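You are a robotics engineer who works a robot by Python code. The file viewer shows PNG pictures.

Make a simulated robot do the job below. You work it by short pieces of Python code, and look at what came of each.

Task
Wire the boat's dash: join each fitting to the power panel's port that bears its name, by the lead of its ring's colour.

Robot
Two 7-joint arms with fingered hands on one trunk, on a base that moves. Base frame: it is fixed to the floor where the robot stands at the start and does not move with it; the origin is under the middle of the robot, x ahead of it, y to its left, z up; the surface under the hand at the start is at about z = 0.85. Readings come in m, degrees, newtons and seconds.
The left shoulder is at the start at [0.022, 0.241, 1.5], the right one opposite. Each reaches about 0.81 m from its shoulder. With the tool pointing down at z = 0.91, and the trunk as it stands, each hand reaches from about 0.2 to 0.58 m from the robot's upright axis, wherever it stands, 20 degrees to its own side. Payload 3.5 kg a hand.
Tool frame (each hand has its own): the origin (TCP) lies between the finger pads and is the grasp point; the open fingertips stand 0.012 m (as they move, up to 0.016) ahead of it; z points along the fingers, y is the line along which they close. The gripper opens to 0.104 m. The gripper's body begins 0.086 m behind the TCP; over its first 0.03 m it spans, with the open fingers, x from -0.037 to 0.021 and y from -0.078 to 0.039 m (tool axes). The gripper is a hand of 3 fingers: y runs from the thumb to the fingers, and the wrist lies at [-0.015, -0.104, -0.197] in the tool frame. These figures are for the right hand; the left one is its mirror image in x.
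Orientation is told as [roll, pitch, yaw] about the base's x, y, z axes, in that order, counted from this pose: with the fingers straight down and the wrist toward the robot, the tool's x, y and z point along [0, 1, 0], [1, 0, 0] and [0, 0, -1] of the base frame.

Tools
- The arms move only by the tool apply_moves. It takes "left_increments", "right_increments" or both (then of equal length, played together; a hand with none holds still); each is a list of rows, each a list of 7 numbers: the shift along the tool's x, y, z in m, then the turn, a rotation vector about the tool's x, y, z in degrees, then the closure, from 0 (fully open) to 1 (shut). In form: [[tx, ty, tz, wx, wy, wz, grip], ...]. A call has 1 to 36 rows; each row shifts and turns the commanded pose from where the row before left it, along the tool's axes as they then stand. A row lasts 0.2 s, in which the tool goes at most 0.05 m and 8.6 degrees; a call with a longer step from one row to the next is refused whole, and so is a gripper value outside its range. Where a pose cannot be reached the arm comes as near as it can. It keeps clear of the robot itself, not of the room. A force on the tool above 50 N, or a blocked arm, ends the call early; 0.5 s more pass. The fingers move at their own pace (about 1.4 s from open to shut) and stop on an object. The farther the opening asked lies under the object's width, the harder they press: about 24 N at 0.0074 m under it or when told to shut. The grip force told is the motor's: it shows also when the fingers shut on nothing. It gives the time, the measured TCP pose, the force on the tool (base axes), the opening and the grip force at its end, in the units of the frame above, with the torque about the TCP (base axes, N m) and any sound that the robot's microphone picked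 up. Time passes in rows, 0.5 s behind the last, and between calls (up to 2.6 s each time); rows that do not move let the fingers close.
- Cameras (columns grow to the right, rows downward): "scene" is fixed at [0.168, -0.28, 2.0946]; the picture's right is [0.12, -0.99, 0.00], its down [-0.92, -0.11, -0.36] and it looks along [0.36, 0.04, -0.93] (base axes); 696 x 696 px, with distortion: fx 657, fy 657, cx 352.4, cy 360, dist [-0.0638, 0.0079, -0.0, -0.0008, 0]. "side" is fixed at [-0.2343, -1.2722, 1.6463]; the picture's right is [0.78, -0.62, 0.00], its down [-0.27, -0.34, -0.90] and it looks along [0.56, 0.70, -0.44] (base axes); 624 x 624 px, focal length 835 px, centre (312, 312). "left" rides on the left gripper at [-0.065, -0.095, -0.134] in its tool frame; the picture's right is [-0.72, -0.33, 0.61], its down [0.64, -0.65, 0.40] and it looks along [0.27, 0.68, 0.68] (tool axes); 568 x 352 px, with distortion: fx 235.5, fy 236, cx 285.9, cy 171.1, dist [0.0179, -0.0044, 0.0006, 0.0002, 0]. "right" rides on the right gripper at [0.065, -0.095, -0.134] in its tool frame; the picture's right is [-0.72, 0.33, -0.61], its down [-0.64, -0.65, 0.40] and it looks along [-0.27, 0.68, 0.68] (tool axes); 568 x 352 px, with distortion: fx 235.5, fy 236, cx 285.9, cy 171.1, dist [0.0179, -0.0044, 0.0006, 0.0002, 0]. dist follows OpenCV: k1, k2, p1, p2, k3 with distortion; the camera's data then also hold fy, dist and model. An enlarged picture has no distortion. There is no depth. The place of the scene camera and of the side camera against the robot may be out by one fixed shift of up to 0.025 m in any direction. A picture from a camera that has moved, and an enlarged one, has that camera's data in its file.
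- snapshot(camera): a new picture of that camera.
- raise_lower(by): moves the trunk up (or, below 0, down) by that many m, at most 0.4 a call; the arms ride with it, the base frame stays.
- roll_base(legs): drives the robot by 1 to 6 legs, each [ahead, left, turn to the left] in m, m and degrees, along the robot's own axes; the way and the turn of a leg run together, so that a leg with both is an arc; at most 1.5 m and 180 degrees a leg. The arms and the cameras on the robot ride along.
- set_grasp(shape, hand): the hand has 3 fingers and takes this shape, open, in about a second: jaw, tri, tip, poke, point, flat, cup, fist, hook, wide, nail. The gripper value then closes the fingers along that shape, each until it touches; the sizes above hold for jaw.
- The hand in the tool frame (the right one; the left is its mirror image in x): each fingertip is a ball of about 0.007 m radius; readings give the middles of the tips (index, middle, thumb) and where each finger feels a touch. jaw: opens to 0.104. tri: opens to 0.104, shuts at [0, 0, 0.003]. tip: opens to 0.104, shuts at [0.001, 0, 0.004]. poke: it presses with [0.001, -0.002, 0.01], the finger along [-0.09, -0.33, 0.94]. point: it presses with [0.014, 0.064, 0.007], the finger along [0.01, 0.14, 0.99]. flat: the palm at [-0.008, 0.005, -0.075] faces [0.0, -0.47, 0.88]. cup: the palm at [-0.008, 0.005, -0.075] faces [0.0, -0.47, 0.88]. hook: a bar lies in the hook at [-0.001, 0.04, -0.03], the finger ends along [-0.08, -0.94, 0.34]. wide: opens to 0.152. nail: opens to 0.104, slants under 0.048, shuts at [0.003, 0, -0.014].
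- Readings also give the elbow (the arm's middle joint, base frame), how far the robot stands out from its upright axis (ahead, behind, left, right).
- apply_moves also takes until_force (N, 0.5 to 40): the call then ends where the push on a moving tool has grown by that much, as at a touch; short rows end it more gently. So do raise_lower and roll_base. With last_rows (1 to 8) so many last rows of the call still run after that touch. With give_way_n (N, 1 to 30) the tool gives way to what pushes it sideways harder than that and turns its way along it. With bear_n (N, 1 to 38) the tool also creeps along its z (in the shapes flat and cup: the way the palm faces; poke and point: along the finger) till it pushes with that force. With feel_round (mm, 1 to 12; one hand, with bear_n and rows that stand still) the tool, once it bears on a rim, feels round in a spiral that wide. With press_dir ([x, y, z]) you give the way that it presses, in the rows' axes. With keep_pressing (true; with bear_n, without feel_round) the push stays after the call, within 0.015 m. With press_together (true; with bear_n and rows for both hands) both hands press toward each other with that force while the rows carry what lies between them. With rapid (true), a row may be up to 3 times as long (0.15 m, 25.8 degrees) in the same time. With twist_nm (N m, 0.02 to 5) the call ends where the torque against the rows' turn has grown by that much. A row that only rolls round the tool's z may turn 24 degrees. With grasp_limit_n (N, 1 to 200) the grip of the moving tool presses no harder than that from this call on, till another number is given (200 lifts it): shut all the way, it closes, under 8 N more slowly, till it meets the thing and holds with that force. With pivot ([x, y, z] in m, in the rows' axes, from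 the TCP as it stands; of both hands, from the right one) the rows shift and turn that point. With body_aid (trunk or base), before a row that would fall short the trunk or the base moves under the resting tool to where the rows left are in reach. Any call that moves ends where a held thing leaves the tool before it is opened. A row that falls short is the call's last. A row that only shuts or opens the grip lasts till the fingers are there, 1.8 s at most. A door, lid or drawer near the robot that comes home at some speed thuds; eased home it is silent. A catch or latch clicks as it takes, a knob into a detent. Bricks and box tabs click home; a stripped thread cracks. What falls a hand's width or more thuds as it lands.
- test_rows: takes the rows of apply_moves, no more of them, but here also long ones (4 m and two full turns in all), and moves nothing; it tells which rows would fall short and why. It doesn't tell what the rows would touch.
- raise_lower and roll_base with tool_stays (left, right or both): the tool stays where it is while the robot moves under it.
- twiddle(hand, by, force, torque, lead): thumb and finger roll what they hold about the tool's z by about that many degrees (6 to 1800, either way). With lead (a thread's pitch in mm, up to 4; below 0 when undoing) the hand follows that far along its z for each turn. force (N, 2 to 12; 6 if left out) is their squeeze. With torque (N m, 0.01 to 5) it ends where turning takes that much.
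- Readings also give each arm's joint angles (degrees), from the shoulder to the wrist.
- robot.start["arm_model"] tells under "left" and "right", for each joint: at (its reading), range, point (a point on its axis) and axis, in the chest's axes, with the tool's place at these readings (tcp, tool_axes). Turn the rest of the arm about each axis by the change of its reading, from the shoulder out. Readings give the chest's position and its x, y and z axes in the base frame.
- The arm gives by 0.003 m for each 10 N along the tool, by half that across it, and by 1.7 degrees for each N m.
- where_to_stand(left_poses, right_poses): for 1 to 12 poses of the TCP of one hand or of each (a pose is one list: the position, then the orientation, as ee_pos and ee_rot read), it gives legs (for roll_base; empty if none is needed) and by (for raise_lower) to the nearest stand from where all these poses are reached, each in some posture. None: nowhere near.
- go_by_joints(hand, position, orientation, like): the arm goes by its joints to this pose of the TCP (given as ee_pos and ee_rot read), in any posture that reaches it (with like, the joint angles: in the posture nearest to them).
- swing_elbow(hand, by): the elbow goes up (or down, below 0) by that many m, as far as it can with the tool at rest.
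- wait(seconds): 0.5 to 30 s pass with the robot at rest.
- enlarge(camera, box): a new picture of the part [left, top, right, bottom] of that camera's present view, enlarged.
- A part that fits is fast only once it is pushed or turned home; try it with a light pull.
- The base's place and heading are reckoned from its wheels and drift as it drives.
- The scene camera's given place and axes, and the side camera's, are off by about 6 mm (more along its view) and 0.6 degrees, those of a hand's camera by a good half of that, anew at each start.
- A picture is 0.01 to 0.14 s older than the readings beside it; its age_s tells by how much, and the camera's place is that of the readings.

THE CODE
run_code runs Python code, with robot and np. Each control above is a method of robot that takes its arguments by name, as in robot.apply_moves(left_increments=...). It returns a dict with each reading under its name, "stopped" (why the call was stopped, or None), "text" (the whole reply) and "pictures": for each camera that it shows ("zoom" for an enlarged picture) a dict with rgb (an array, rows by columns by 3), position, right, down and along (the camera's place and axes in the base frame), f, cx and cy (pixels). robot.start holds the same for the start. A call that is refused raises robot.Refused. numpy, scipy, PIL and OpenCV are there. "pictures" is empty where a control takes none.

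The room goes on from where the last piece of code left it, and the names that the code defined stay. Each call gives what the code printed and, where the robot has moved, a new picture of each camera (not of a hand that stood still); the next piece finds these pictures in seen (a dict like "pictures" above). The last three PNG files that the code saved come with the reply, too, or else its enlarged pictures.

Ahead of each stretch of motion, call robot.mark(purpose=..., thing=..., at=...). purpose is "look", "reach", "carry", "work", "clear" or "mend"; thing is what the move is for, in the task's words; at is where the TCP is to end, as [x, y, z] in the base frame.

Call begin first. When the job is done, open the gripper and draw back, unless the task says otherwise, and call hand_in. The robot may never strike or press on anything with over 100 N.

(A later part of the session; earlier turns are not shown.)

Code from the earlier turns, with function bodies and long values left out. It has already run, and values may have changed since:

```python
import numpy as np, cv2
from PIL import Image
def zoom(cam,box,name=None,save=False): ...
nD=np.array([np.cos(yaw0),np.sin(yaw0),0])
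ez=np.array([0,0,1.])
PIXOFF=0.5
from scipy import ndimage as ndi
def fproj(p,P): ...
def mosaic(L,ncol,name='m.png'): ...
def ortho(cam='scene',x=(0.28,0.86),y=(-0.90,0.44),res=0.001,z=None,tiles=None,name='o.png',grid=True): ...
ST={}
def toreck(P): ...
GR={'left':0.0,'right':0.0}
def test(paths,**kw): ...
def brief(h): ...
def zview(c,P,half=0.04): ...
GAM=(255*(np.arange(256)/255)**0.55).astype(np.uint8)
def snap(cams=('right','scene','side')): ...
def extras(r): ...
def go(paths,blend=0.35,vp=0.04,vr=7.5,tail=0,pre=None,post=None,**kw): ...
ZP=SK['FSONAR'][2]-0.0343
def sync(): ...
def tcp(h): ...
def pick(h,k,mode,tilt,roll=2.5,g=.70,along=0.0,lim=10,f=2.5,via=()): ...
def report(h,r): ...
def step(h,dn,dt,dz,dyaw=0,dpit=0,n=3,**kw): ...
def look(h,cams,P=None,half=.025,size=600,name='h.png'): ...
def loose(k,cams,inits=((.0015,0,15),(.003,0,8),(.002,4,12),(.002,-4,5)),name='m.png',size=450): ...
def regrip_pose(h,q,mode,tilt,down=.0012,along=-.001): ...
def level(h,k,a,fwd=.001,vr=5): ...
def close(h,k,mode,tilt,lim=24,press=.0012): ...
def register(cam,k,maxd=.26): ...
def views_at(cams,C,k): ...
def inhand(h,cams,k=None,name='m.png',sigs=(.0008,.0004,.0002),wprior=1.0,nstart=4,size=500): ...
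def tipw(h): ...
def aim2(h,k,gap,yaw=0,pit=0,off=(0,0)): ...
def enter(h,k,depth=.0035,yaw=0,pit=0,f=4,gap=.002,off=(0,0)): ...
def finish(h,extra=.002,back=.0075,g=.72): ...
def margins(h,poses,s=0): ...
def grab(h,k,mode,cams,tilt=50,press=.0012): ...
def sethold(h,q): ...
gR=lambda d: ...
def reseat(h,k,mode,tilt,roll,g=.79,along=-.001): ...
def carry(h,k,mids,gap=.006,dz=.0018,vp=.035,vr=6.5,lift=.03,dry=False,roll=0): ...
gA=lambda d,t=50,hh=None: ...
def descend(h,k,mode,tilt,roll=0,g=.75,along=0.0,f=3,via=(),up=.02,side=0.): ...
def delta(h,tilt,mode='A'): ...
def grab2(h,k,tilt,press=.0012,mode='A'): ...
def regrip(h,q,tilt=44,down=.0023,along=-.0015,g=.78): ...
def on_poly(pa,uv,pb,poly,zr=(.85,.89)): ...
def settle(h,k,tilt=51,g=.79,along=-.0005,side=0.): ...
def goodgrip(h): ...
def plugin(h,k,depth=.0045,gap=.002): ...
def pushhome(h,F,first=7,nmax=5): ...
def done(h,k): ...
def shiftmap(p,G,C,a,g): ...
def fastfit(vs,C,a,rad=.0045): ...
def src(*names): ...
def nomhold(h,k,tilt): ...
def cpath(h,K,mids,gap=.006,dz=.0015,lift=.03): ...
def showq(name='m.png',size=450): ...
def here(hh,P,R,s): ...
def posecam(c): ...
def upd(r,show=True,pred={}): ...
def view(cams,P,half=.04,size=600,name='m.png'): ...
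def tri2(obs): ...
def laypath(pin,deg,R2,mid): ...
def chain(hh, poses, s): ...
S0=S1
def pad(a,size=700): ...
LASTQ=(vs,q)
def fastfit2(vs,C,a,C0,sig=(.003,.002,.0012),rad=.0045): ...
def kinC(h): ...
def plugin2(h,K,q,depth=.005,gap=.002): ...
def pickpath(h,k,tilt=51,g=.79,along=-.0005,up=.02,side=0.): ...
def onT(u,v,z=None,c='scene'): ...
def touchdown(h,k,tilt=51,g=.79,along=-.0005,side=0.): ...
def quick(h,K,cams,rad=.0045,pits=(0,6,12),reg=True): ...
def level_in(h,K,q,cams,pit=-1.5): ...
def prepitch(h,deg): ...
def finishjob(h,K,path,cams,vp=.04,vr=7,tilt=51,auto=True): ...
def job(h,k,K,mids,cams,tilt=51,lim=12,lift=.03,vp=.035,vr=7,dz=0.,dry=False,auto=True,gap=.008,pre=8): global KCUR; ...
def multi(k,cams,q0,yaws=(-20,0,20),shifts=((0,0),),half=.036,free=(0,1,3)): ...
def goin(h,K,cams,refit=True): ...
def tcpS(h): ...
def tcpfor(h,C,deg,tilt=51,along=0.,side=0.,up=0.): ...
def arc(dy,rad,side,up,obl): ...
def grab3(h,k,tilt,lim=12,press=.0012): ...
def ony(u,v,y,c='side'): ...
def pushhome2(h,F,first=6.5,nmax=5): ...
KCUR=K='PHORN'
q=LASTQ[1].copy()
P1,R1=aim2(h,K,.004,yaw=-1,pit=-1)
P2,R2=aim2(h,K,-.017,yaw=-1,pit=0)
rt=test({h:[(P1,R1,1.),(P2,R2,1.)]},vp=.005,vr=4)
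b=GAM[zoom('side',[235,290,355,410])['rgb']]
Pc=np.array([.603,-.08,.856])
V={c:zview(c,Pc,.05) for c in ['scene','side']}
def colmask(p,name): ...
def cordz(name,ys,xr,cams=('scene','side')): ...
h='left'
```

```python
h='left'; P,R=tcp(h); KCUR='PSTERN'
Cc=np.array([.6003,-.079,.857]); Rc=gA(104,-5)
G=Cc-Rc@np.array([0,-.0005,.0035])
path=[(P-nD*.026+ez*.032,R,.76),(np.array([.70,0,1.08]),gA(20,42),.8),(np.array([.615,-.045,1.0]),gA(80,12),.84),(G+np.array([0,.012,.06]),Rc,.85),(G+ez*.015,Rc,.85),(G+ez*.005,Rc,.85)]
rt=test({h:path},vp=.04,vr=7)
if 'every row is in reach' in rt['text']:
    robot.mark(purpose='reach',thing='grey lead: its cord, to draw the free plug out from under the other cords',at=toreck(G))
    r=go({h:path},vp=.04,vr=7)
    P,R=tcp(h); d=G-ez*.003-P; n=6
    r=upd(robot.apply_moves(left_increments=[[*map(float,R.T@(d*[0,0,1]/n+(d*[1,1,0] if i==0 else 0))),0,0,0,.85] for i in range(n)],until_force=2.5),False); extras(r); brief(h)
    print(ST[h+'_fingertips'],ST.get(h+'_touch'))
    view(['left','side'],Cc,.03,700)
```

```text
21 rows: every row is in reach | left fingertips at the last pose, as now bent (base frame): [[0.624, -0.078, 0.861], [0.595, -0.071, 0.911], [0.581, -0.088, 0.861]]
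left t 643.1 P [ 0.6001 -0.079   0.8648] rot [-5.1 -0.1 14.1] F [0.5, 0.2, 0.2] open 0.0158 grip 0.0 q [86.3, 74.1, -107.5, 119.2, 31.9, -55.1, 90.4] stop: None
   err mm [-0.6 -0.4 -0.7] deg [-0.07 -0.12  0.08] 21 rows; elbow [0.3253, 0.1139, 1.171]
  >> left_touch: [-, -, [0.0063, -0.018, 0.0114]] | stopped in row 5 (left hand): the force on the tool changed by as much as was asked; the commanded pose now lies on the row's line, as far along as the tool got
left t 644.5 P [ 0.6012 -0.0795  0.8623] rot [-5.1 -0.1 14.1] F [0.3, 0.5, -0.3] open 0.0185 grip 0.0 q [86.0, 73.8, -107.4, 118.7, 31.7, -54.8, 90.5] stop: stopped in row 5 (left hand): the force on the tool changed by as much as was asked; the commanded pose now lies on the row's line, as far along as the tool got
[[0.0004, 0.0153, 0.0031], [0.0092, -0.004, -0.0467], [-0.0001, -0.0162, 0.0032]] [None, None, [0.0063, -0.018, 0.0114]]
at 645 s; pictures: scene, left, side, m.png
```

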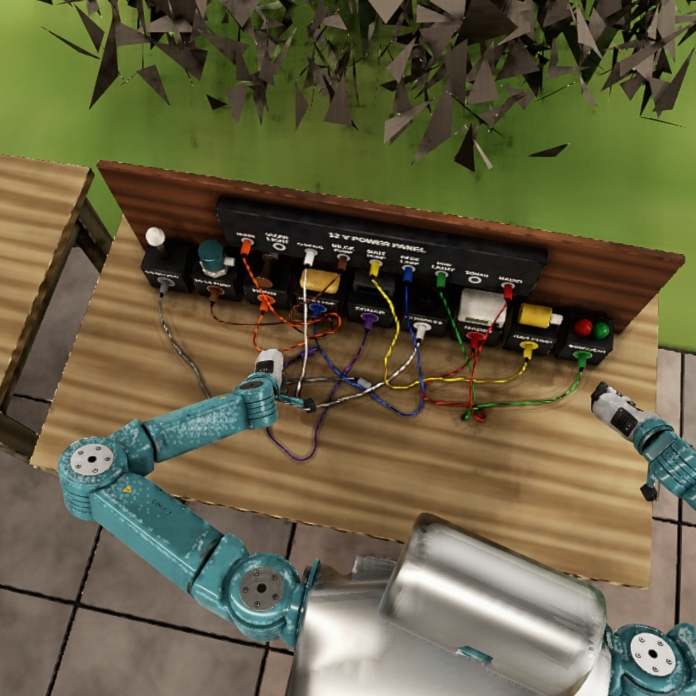

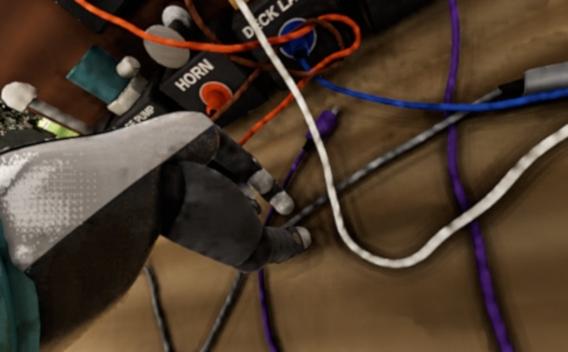

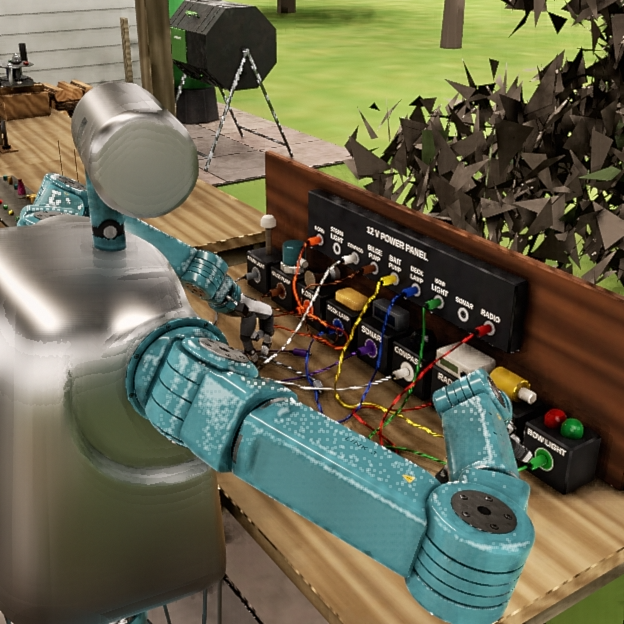

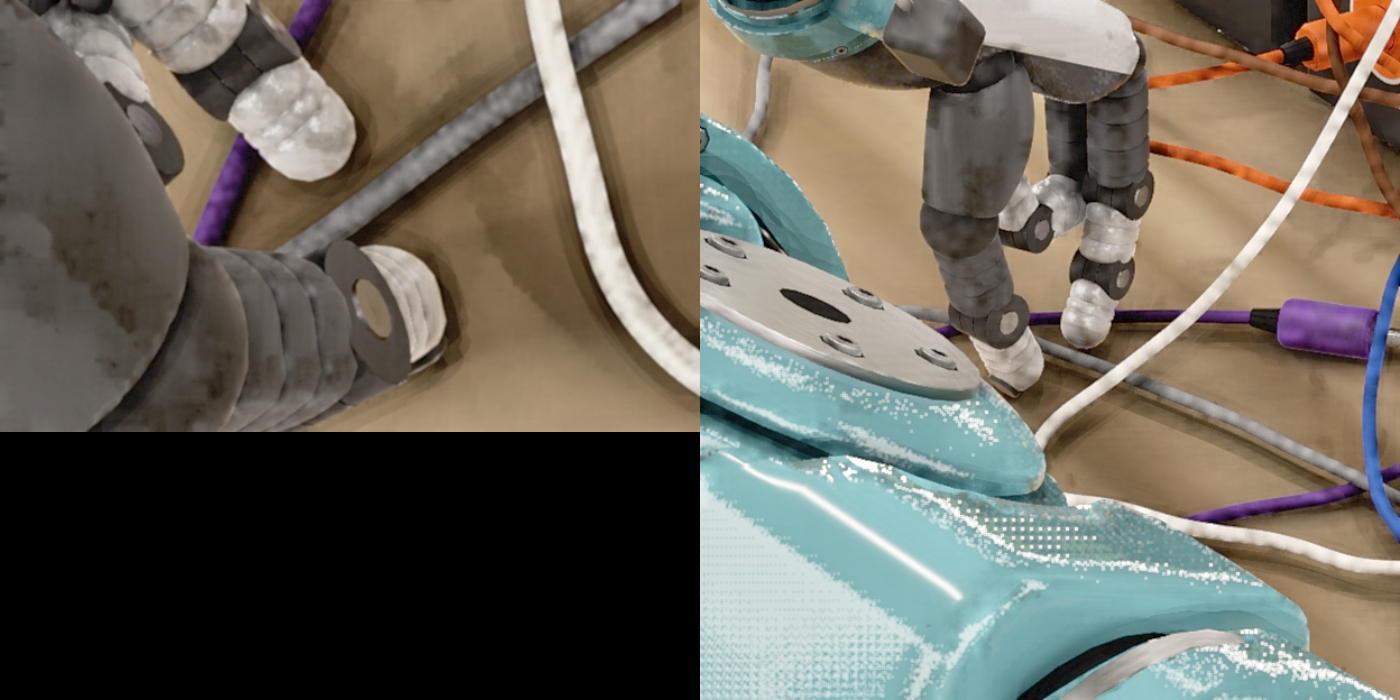

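```python
P,R=tcp(h)
path=[(P+np.array([0,.012,.016]),R,1.),(np.array([.595,.03,.89]),gA(102,-2),1.),(np.array([.59,.10,.92]),gA(104,3),1.)]
rt=test({h:path},vp=.02)
robot.mark(purpose='carry',thing='grey lead: draw its free plug out to the clear side',at=toreck(np.array([.46,.12,.868])))
r=upd(robot.apply_moves(left_increments=[[0,0,0,0,0,0,1.]]*2,grasp_limit_n=12),False); GR[h]=1.; print(ST[h+'_fingertips'],ST.get(h+'_touch'),ST[h+'_opening'])
r=go({h:path},vp=.02); print(ST[h+'_fingertips'],ST.get(h+'_touch'))
```

```text
12 rows: every row is in reach | left fingertips at the last pose, as now bent (base frame): [[0.607, 0.101, 0.917], [0.587, 0.103, 0.967], [0.577, 0.094, 0.917]]
[[-0.0042, 0.0054, 0.0053], [0.0095, -0.0044, -0.0496], [-0.0018, -0.0078, 0.0052]] [None, None, [0.0022, -0.0115, 0.0122]] 0.0001
left t 649.2 P [0.5899 0.1003 0.9197] rot [ 3.  -0.1 14.1] F [-0.7, -0.1, -0.7] open 0.0001 grip 12.3 q [89.9, 93.2, -99.6, 107.6, 54.5, -47.1, 49.1] stop: None
   err mm [-0.1  0.3 -0.3] deg [ 0.02 -0.1   0.08] 12 rows; elbow [0.2275, 0.1435, 1.1934]
[[-0.0003, 0.0051, 0.0054], [0.0094, -0.0023, -0.0594], [-0.0008, -0.0068, 0.0038]] None
at 650 s; pictures: scene, left, side
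```

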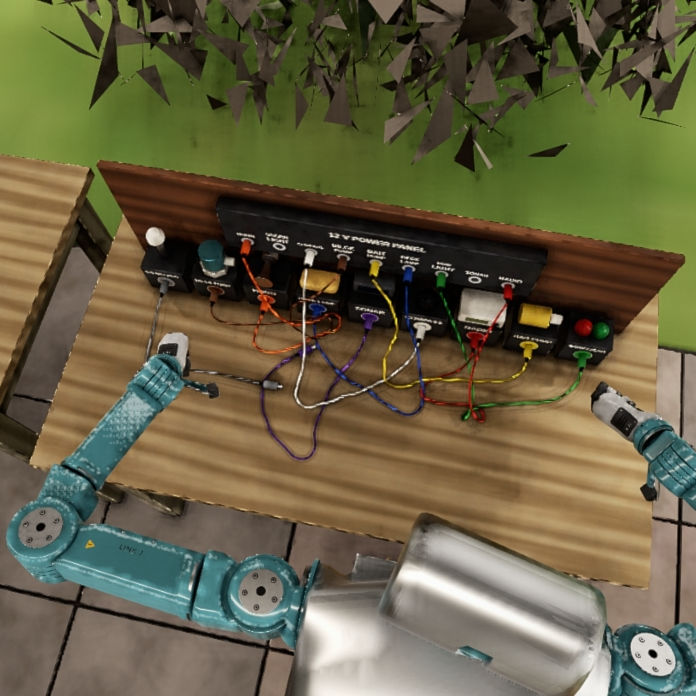

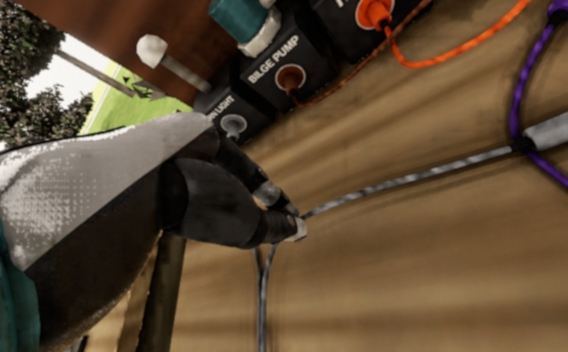

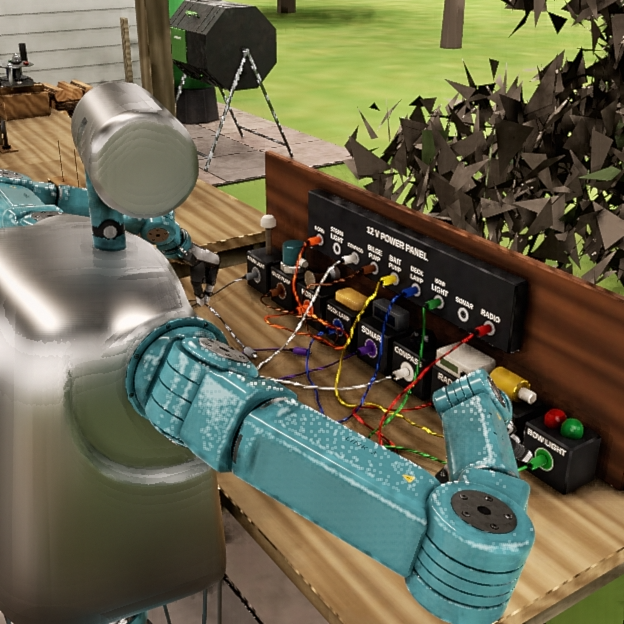

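```python
W=[((.595,.085,.99),128,5),((.58,.085,1.04),172,8),((.568,.083,1.01),185,8),((.525,.07,.955),190,8),((.48,.057,.893),192,8),((.458,.05,.868),192,8)]
path=[(np.array(p),gA(d,t),1.) for p,d,t in W]
rt=test({h:path},vp=.025,vr=7,blend=.25)
if 'every row' in rt['text']:
    r=go({h:path},vp=.025,vr=7,blend=.25); print(ST[h+'_fingertips'])
```

```text
21 rows: every row is in reach | left fingertips at the last pose, as now bent (base frame): [[0.459, 0.053, 0.862], [0.46, 0.045, 0.926], [0.461, 0.04, 0.863]]
left t 654.7 P [0.4576 0.0499 0.8669] rot [  8.1   0.3 101.8] F [0.0, 0.1, -0.2] open 0.0001 grip 11.6 q [80.9, 77.5, -101.0, 117.2, 61.8, -103.7, 148.2] stop: None
   err mm [-0.4 -0.1 -1.1] deg [-0.31  0.04 -0.22] 21 rows; elbow [0.3004, 0.1203, 1.1762]
[[-0.0003, 0.0051, 0.0054], [0.0094, -0.0023, -0.0594], [0.002, -0.0067, 0.0046]]
at 655 s; pictures: scene, left, side
```

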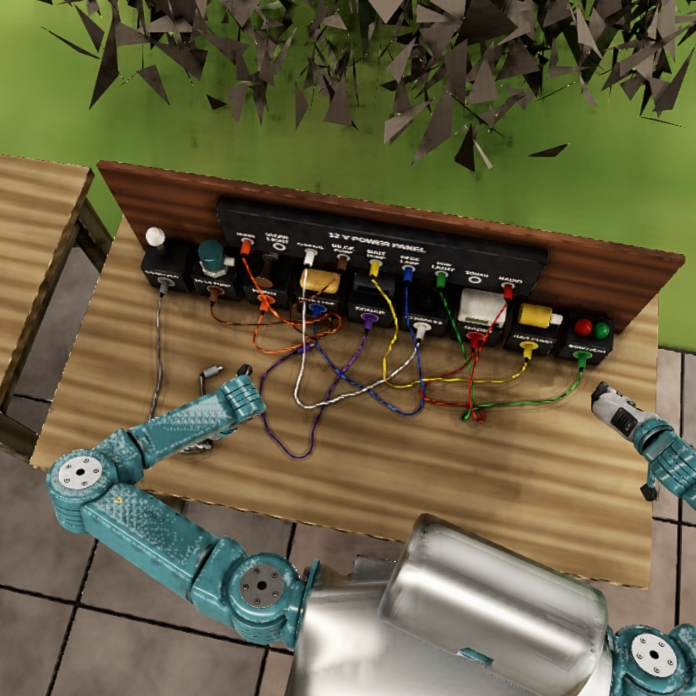

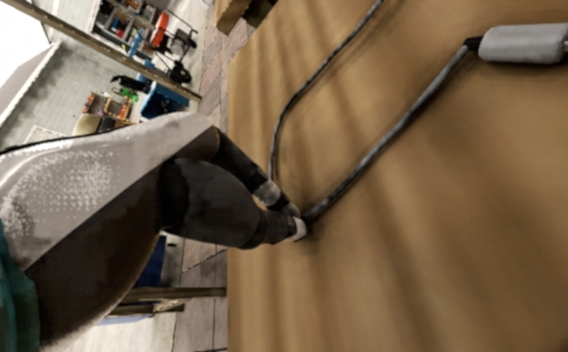

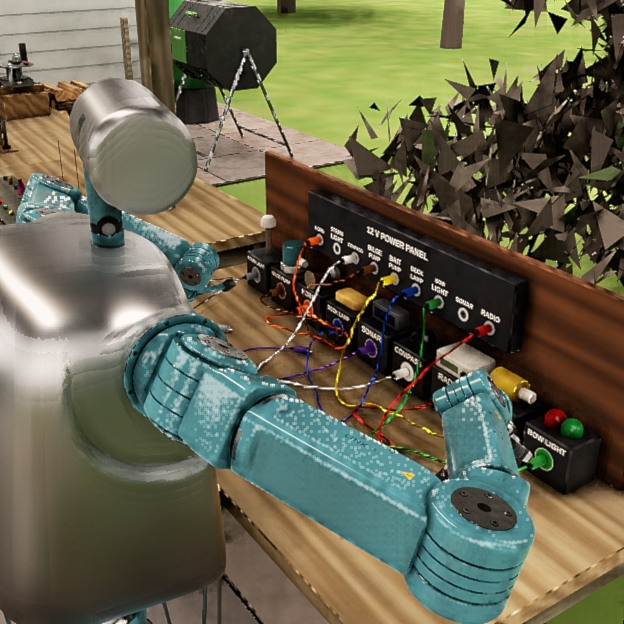

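```python
P,R=tcp(h)
path=[(np.array([.425,.04,.872]),gA(182,8),1.),(np.array([.40,.032,.868]),gA(172,8),1.)]
rt=test({h:path},vp=.012,vr=6,blend=.25)
if 'every row' in rt['text']:
    r=go({h:path},vp=.012,vr=6,blend=.25); print(ST[h+'_fingertips'])
```

```text
7 rows: every row is in reach | left fingertips at the last pose, as now bent (base frame): [[0.403, 0.035, 0.863], [0.401, 0.028, 0.927], [0.4, 0.023, 0.864]]
left t 656.7 P [0.3994 0.0318 0.8671] rot [ 7.8 -0.3 82.4] F [0.6, -0.1, -0.3] open 0.0001 grip 12.3 q [76.1, 85.9, -104.9, 137.1, 45.6, -102.6, 143.5] stop: None
   err mm [-0.6 -0.2 -0.9] deg [ 0.27 -0.24  0.38] 7 rows; elbow [0.2613, 0.1391, 1.1826]
[[-0.0003, 0.0051, 0.0054], [0.0094, -0.0023, -0.0594], [0.0004, -0.0065, 0.0043]]
at 657 s; pictures: scene, left, side
```

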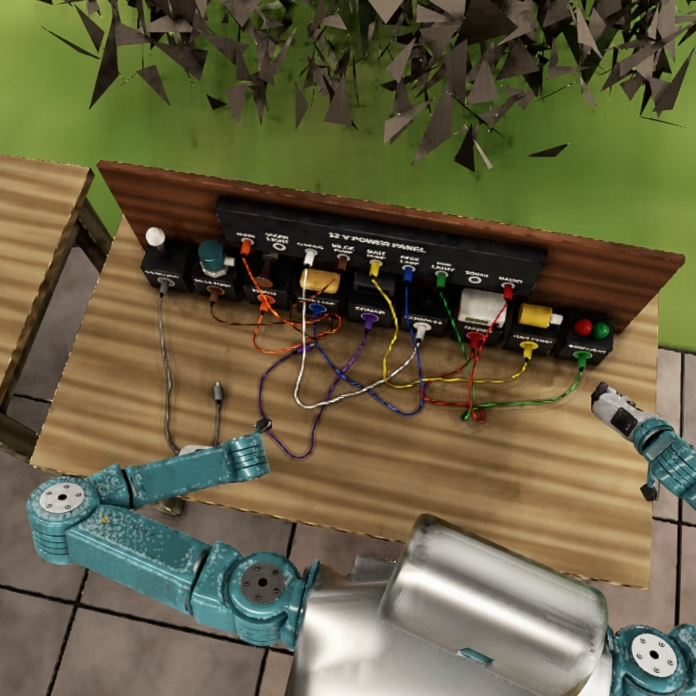

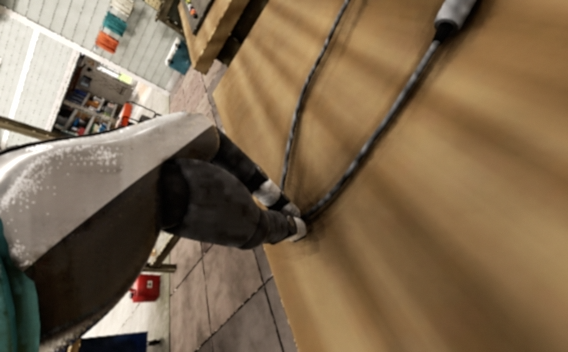

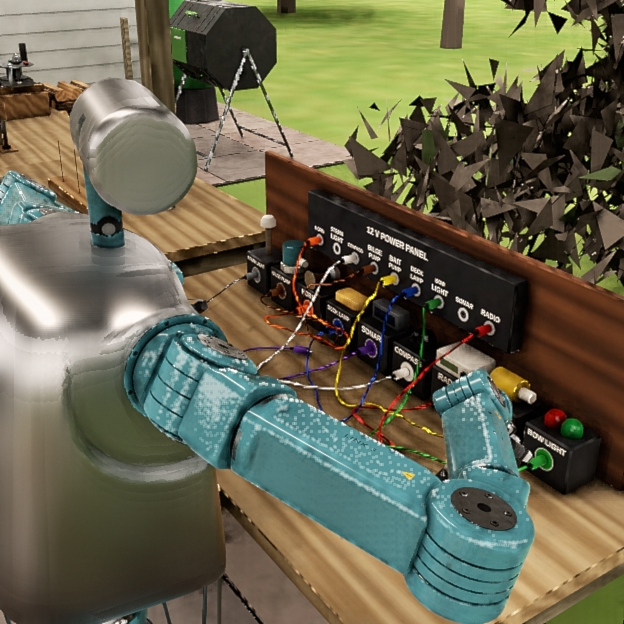

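```python
sync(); Pc=np.array([.63,-.07,.854]); V={c:zview(c,Pc,.05) for c in ['scene','side']}
cordz('purple',np.arange(-.045,-.10,-.007),(.595,.67))
mosaic([pad(GAM[V[c]['rgb']],700) for c in V],2)
```

```text
purple -0.045 0.6207 2.2
purple -0.052 0.6307 2.5
purple -0.059 0.6388 3.3
purple -0.066 0.6461 4.0
purple -0.073 0.6522 4.9
purple -0.08 0.6562 6.9
purple -0.087 0.6629 6.6
purple -0.094 0.6647 9.3
at 657 s; pictures: m.png
```

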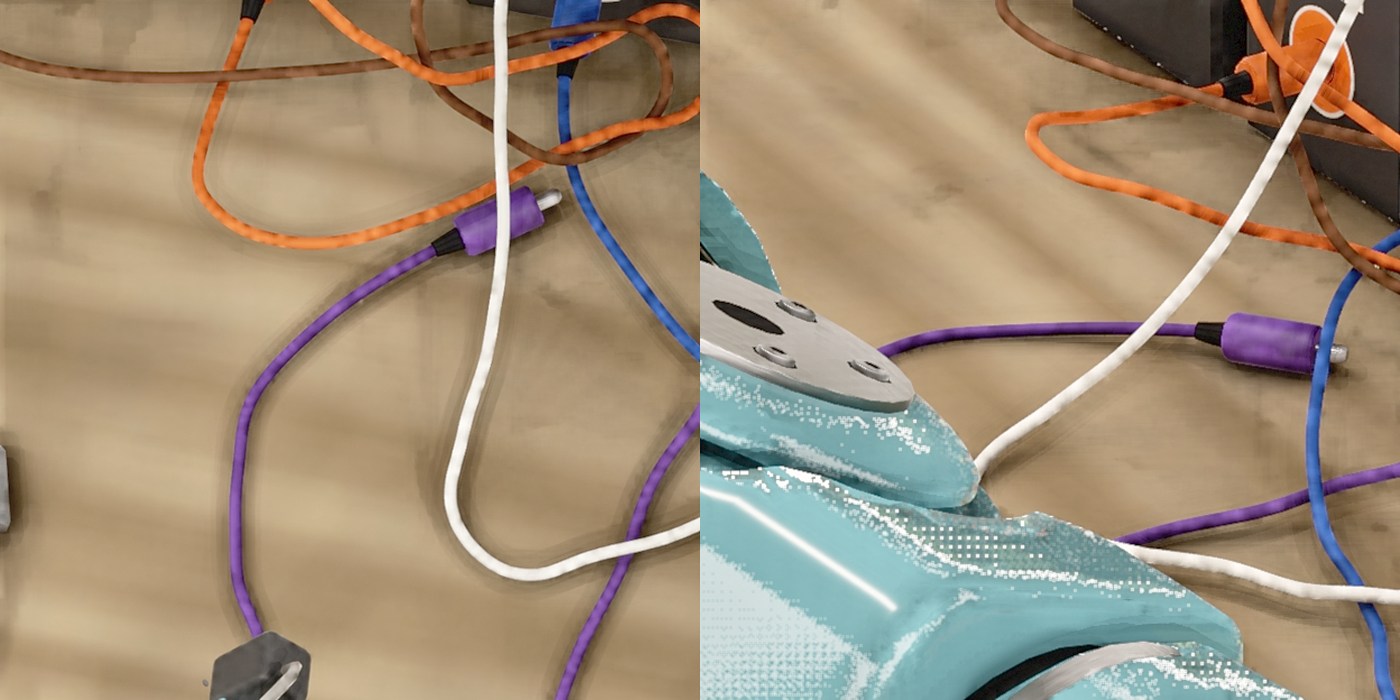

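```python
h='left'; P,R=tcp(h); KCUR='PSONAR'
Cc=np.array([.6437,-.0637,.8565]); Rc=gA(137,-6)
G=Cc-Rc@np.array([0,-.0005,.0035])
path=[(P+ez*.001,R,.8),(P+np.array([.01,0,.04]),R,.82),(np.array([.53,0,.95]),gA(150,0),.85),(G+np.array([-.012,.008,.055]),Rc,.87),(G+ez*.015,Rc,.87),(G+ez*.006,Rc,.87)]
rt=test({h:path},vp=.035,vr=7)
if 'every row is in reach' in rt['text']:
    robot.mark(purpose='reach',thing='purple lead: its cord, to draw the free plug out from under the other cords',at=toreck(G))
    r=go({h:path},vp=.035,vr=7)
    P,R=tcp(h); d=G-ez*.003-P; n=7
    r=upd(robot.apply_moves(left_increments=[[*map(float,R.T@(d*[0,0,1]/n+(d*[1,1,0] if i==0 else 0))),0,0,0,.87] for i in range(n)],until_force=2.5),False); extras(r); brief(h)
    print(ST[h+'_fingertips'],ST.get(h+'_touch'))
    view(['left','side'],Cc,.03,700)
```

```text
13 rows: every row is in reach | left fingertips at the last pose, as now bent (base frame): [[0.651, -0.064, 0.861], [0.634, -0.058, 0.924], [0.642, -0.072, 0.862]]
left t 661.0 P [ 0.6436 -0.063   0.8646] rot [-6.   0.4 47.1] F [0.4, 0.1, 0.8] open 0.0143 grip 0.0 q [80.4, 61.5, -97.5, 107.1, 37.1, -76.9, 113.5] stop: None
   err mm [-0.2  0.  -1.4] deg [-0.29  0.27  0.08] 13 rows; elbow [0.3741, 0.0746, 1.1542]
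  >> left_touch: [[-0.0032, 0.0149, 0.0122], -, -] | stopped in row 7 (left hand): the force on the tool changed by as much as was asked; the commanded pose now lies on the row's line, as far along as the tool got
left t 663.1 P [ 0.6442 -0.064   0.8618] rot [-6.   0.4 47.1] F [-0.5, 0.5, 2.2] open 0.0154 grip 0.1 q [80.1, 61.3, -97.4, 106.9, 36.8, -76.8, 113.7] stop: stopped in row 7 (left hand): the force on the tool changed by as much as was asked; the commanded pose now lies on the row's line, as far along as the tool got
[[-0.0003, 0.014, 0.0039], [0.0094, -0.0043, -0.0468], [0.0004, -0.0153, 0.0032]] [[-0.0032, 0.0149, 0.0122], None, None]
at 663 s; pictures: scene, left, side, m.png
```

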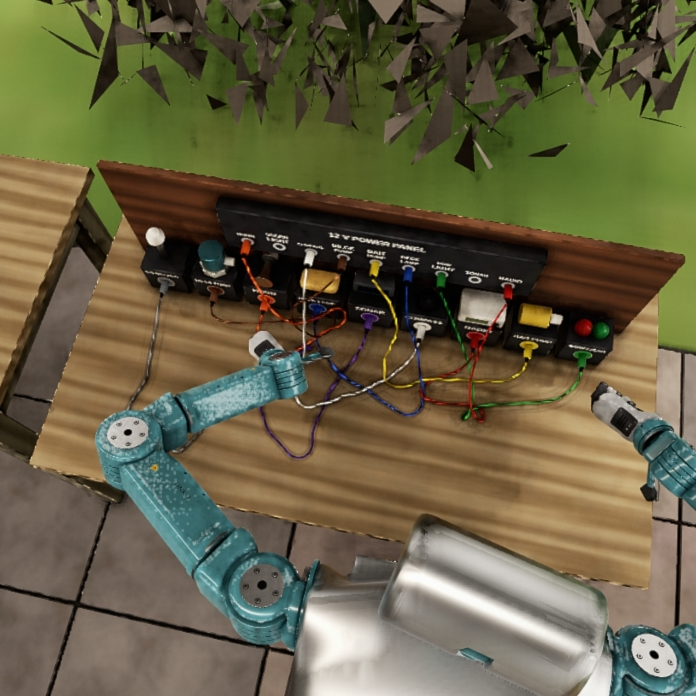

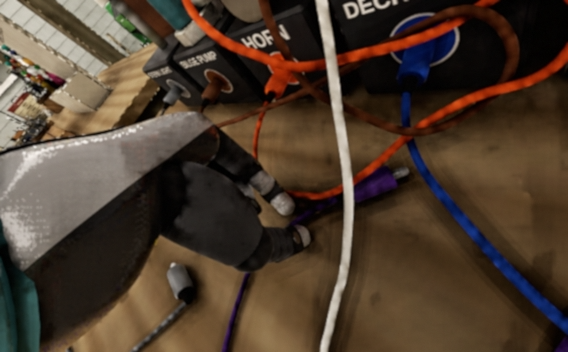

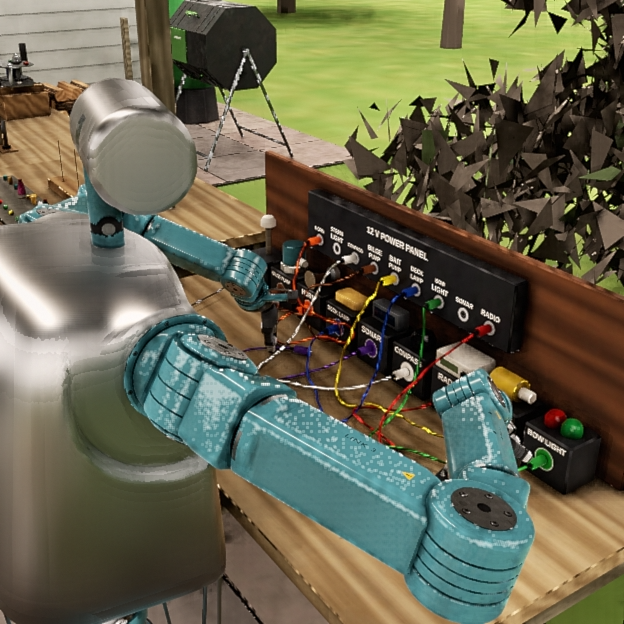

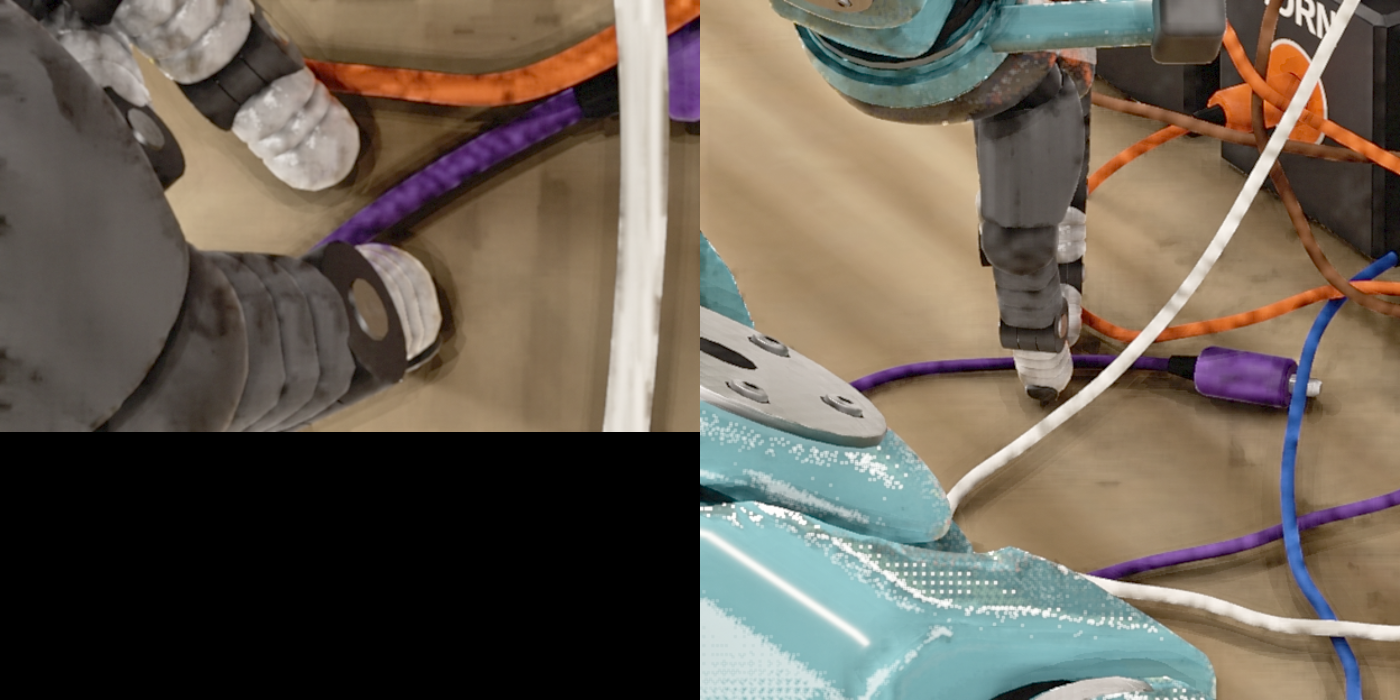

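```python
snap(('left','scene','side'))
_=ortho(x=(0.36,0.86),y=(-0.56,0.24),res=0.0006)
view(['left','scene','side'],[.66,-.085,.86],.07,600)
```

```text
at 663 s; pictures: o.png, m.png
```

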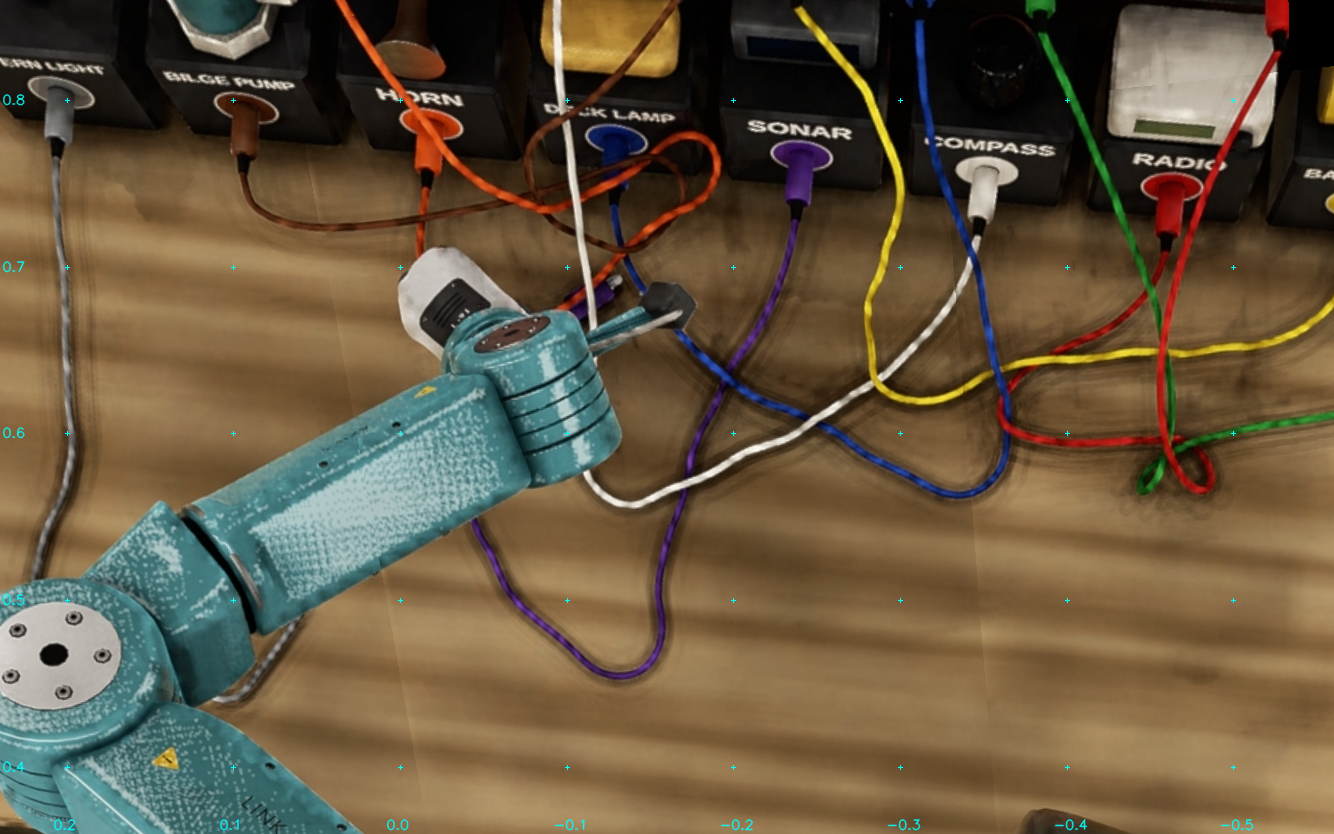

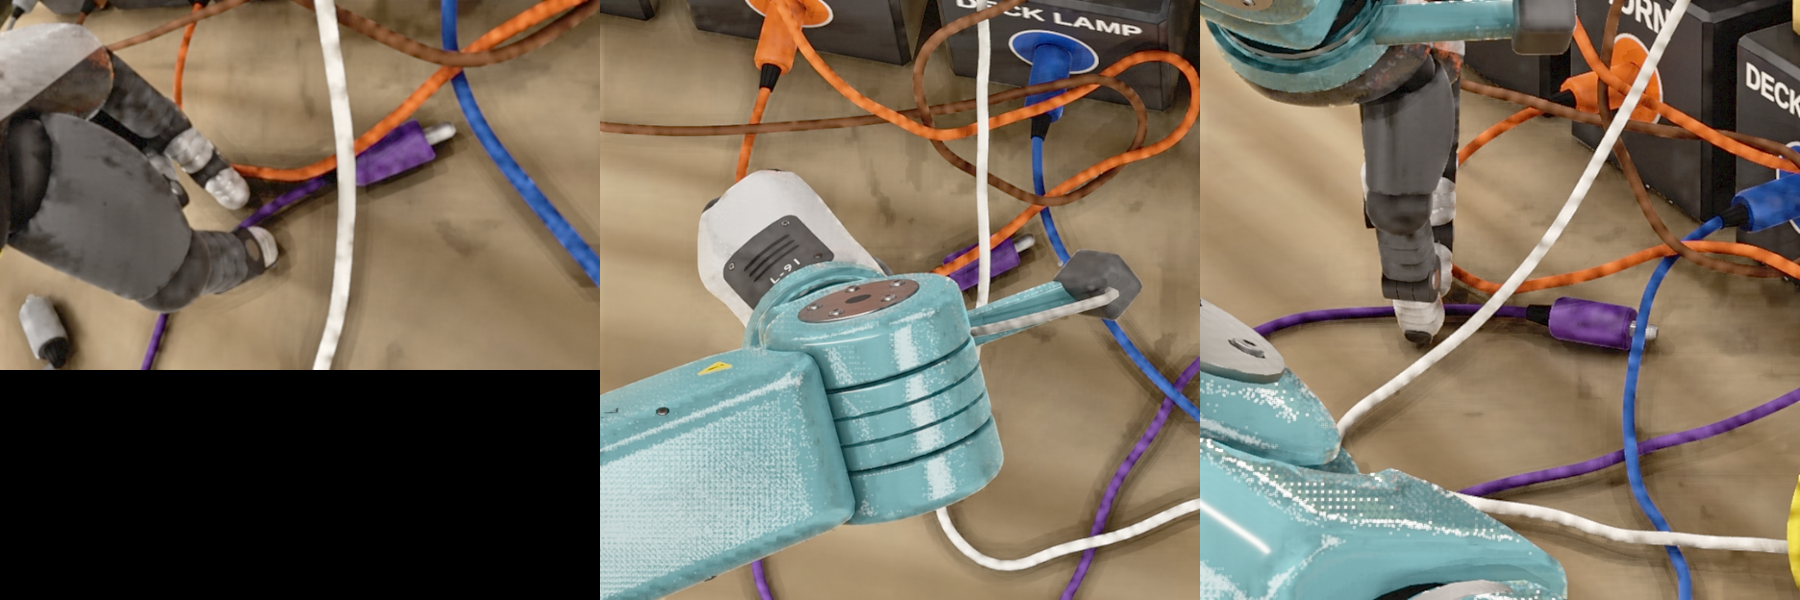

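```python
h='left'
P,R=tcp(h); print(P,np.round(R,3),ST[h+'_fingertips'],ST.get(h+'_touch'))
path=[(np.array([.632,-.052,.866]),gA(142,-6),1.),(np.array([.58,-.04,.868]),gA(160,-6),1.),(np.array([.52,-.045,.868]),gA(175,-6),1.),(np.array([.475,-.055,.866]),gA(180,-6),1.)]
rt=test({h:path},vp=.02,vr=6)
if 'every row is in reach' in rt['text']:
    robot.mark(purpose='carry',thing='purple lead: draw its free plug out from under the white cord',at=toreck(path[-1][0]))
    r=upd(robot.apply_moves(left_increments=[[0,0,0,0,0,0,1.]],grasp_limit_n=12),False); GR[h]=1.; extras(r); brief(h)
    print(ST[h+'_fingertips'],ST.get(h+'_touch'))
    view(['left','side'],[.65,-.07,.86],.04,700)
```

```text
[ 0.6442 -0.064   0.8618] [[-0.729  0.681  0.072]
 [ 0.677  0.732 -0.076]
 [-0.105 -0.007 -0.994]] [[-0.0003, 0.014, 0.0039], [0.0094, -0.0043, -0.0468], [0.0004, -0.0153, 0.0032]] [[-0.0032, 0.0149, 0.0122], None, None]
11 rows: every row is in reach | left fingertips at the last pose, as now bent (base frame): [[0.478, -0.043, 0.862], [0.463, -0.061, 0.912], [0.478, -0.072, 0.863]]
  >> left_mean force: [-0.35, 0.17, 0.48] | right_mean force: [0.26, 0.13, -0.14]
left t 664.4 P [ 0.6443 -0.0645  0.8619] rot [-6.   0.4 47.1] F [-0.3, 0.1, 1.2] open 0.0001 grip 0.6 q [80.1, 61.1, -97.3, 107.0, 36.9, -77.0, 113.8] stop: None
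[[-0.0024, 0.0019, 0.0045], [0.0094, -0.0043, -0.0468], [-0.0003, -0.0066, 0.0034]] None
at 665 s; pictures: scene, left, side, m.png
```

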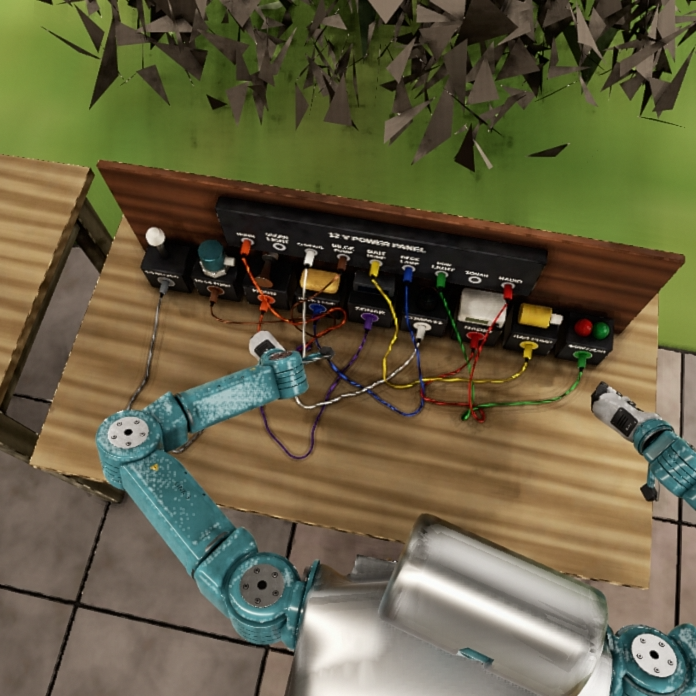

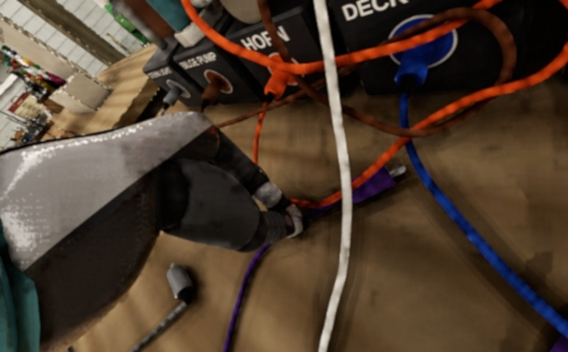

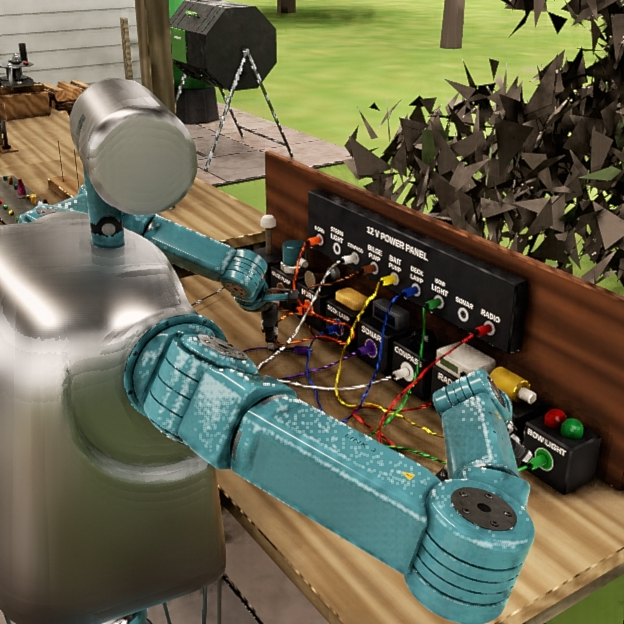

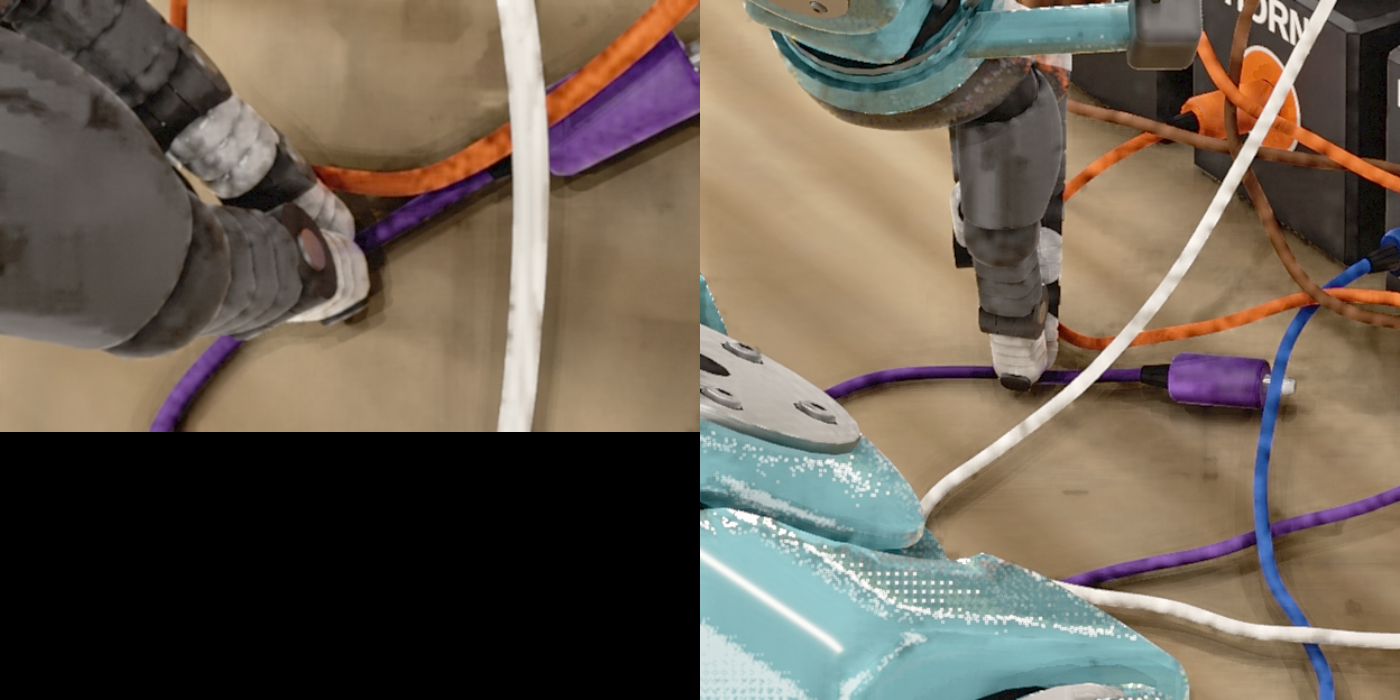

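```python
sync()
view(['left','side'],[.6445,-.0665,.856],.018,800)
print(ST['left_fingertips'],ST.get('left_touch'))
P,R=tcp(h)
for t in ST['left_fingertips']: print(P+R@np.array(t))
```

```text
[[-0.0024, 0.0019, 0.0045], [0.0094, -0.0043, -0.0468], [-0.0003, -0.0066, 0.0034]] None
[ 0.6476 -0.065   0.8576]
[ 0.6311 -0.0577  0.9075]
[ 0.6402 -0.0697  0.8586]
at 665 s; pictures: m.png
```

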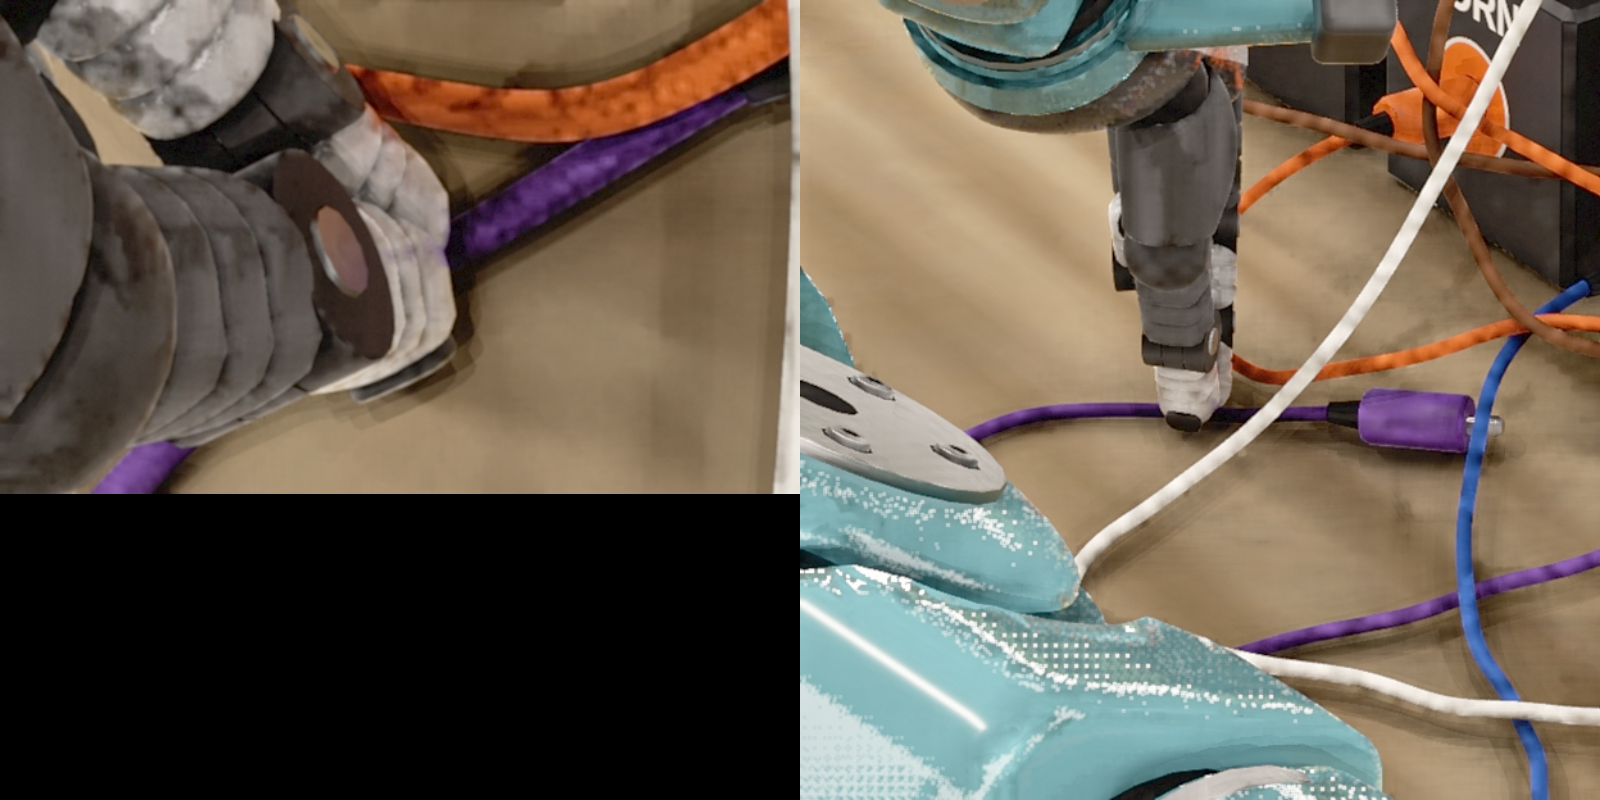

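```python
P,R=tcp(h)
robot.mark(purpose='mend',thing='purple lead: take its cord a little lower',at=toreck(P-ez*.004))
d=R.T@(-ez*.001)
r=upd(robot.apply_moves(left_increments=[[0,0,0,0,0,0,.905]]+[[*map(float,d),0,0,0,.905]]*7,until_force=3),False); GR[h]=.905; extras(r); brief(h)
print(ST[h+'_fingertips'],ST.get(h+'_touch'))
P,R=tcp(h)
for t in ST['left_fingertips']: print(P+R@np.array(t))
for t in (ST.get(h+'_touch') or []):
    if t is not None: print('touch',P+R@np.array(t))
view(['left','side'],[.6445,-.0665,.856],.018,800)
```

```text
>> stopped in row 4 (left hand): the force on the tool changed by as much as was asked; the commanded pose now lies on the row's line, as far along as the tool got
left t 667.0 P [ 0.644  -0.0644  0.8617] rot [-6.   0.4 47.1] F [0.3, -0.3, -0.7] open 0.0098 grip 8.6 q [79.9, 61.2, -97.3, 106.9, 36.8, -76.9, 113.7] stop: stopped in row 4 (left hand): the force on the tool changed by as much as was asked; the commanded pose now lies on the row's line, as far along as the tool got
[[-0.0017, 0.0049, 0.0023], [0.0095, -0.0022, -0.052], [-0.0007, -0.0054, 0.0009]] None
[ 0.6487 -0.0621  0.8595]
[ 0.6318 -0.0556  0.9124]
[ 0.6408 -0.0689  0.8609]
at 667 s; pictures: scene, left, side, m.png
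```

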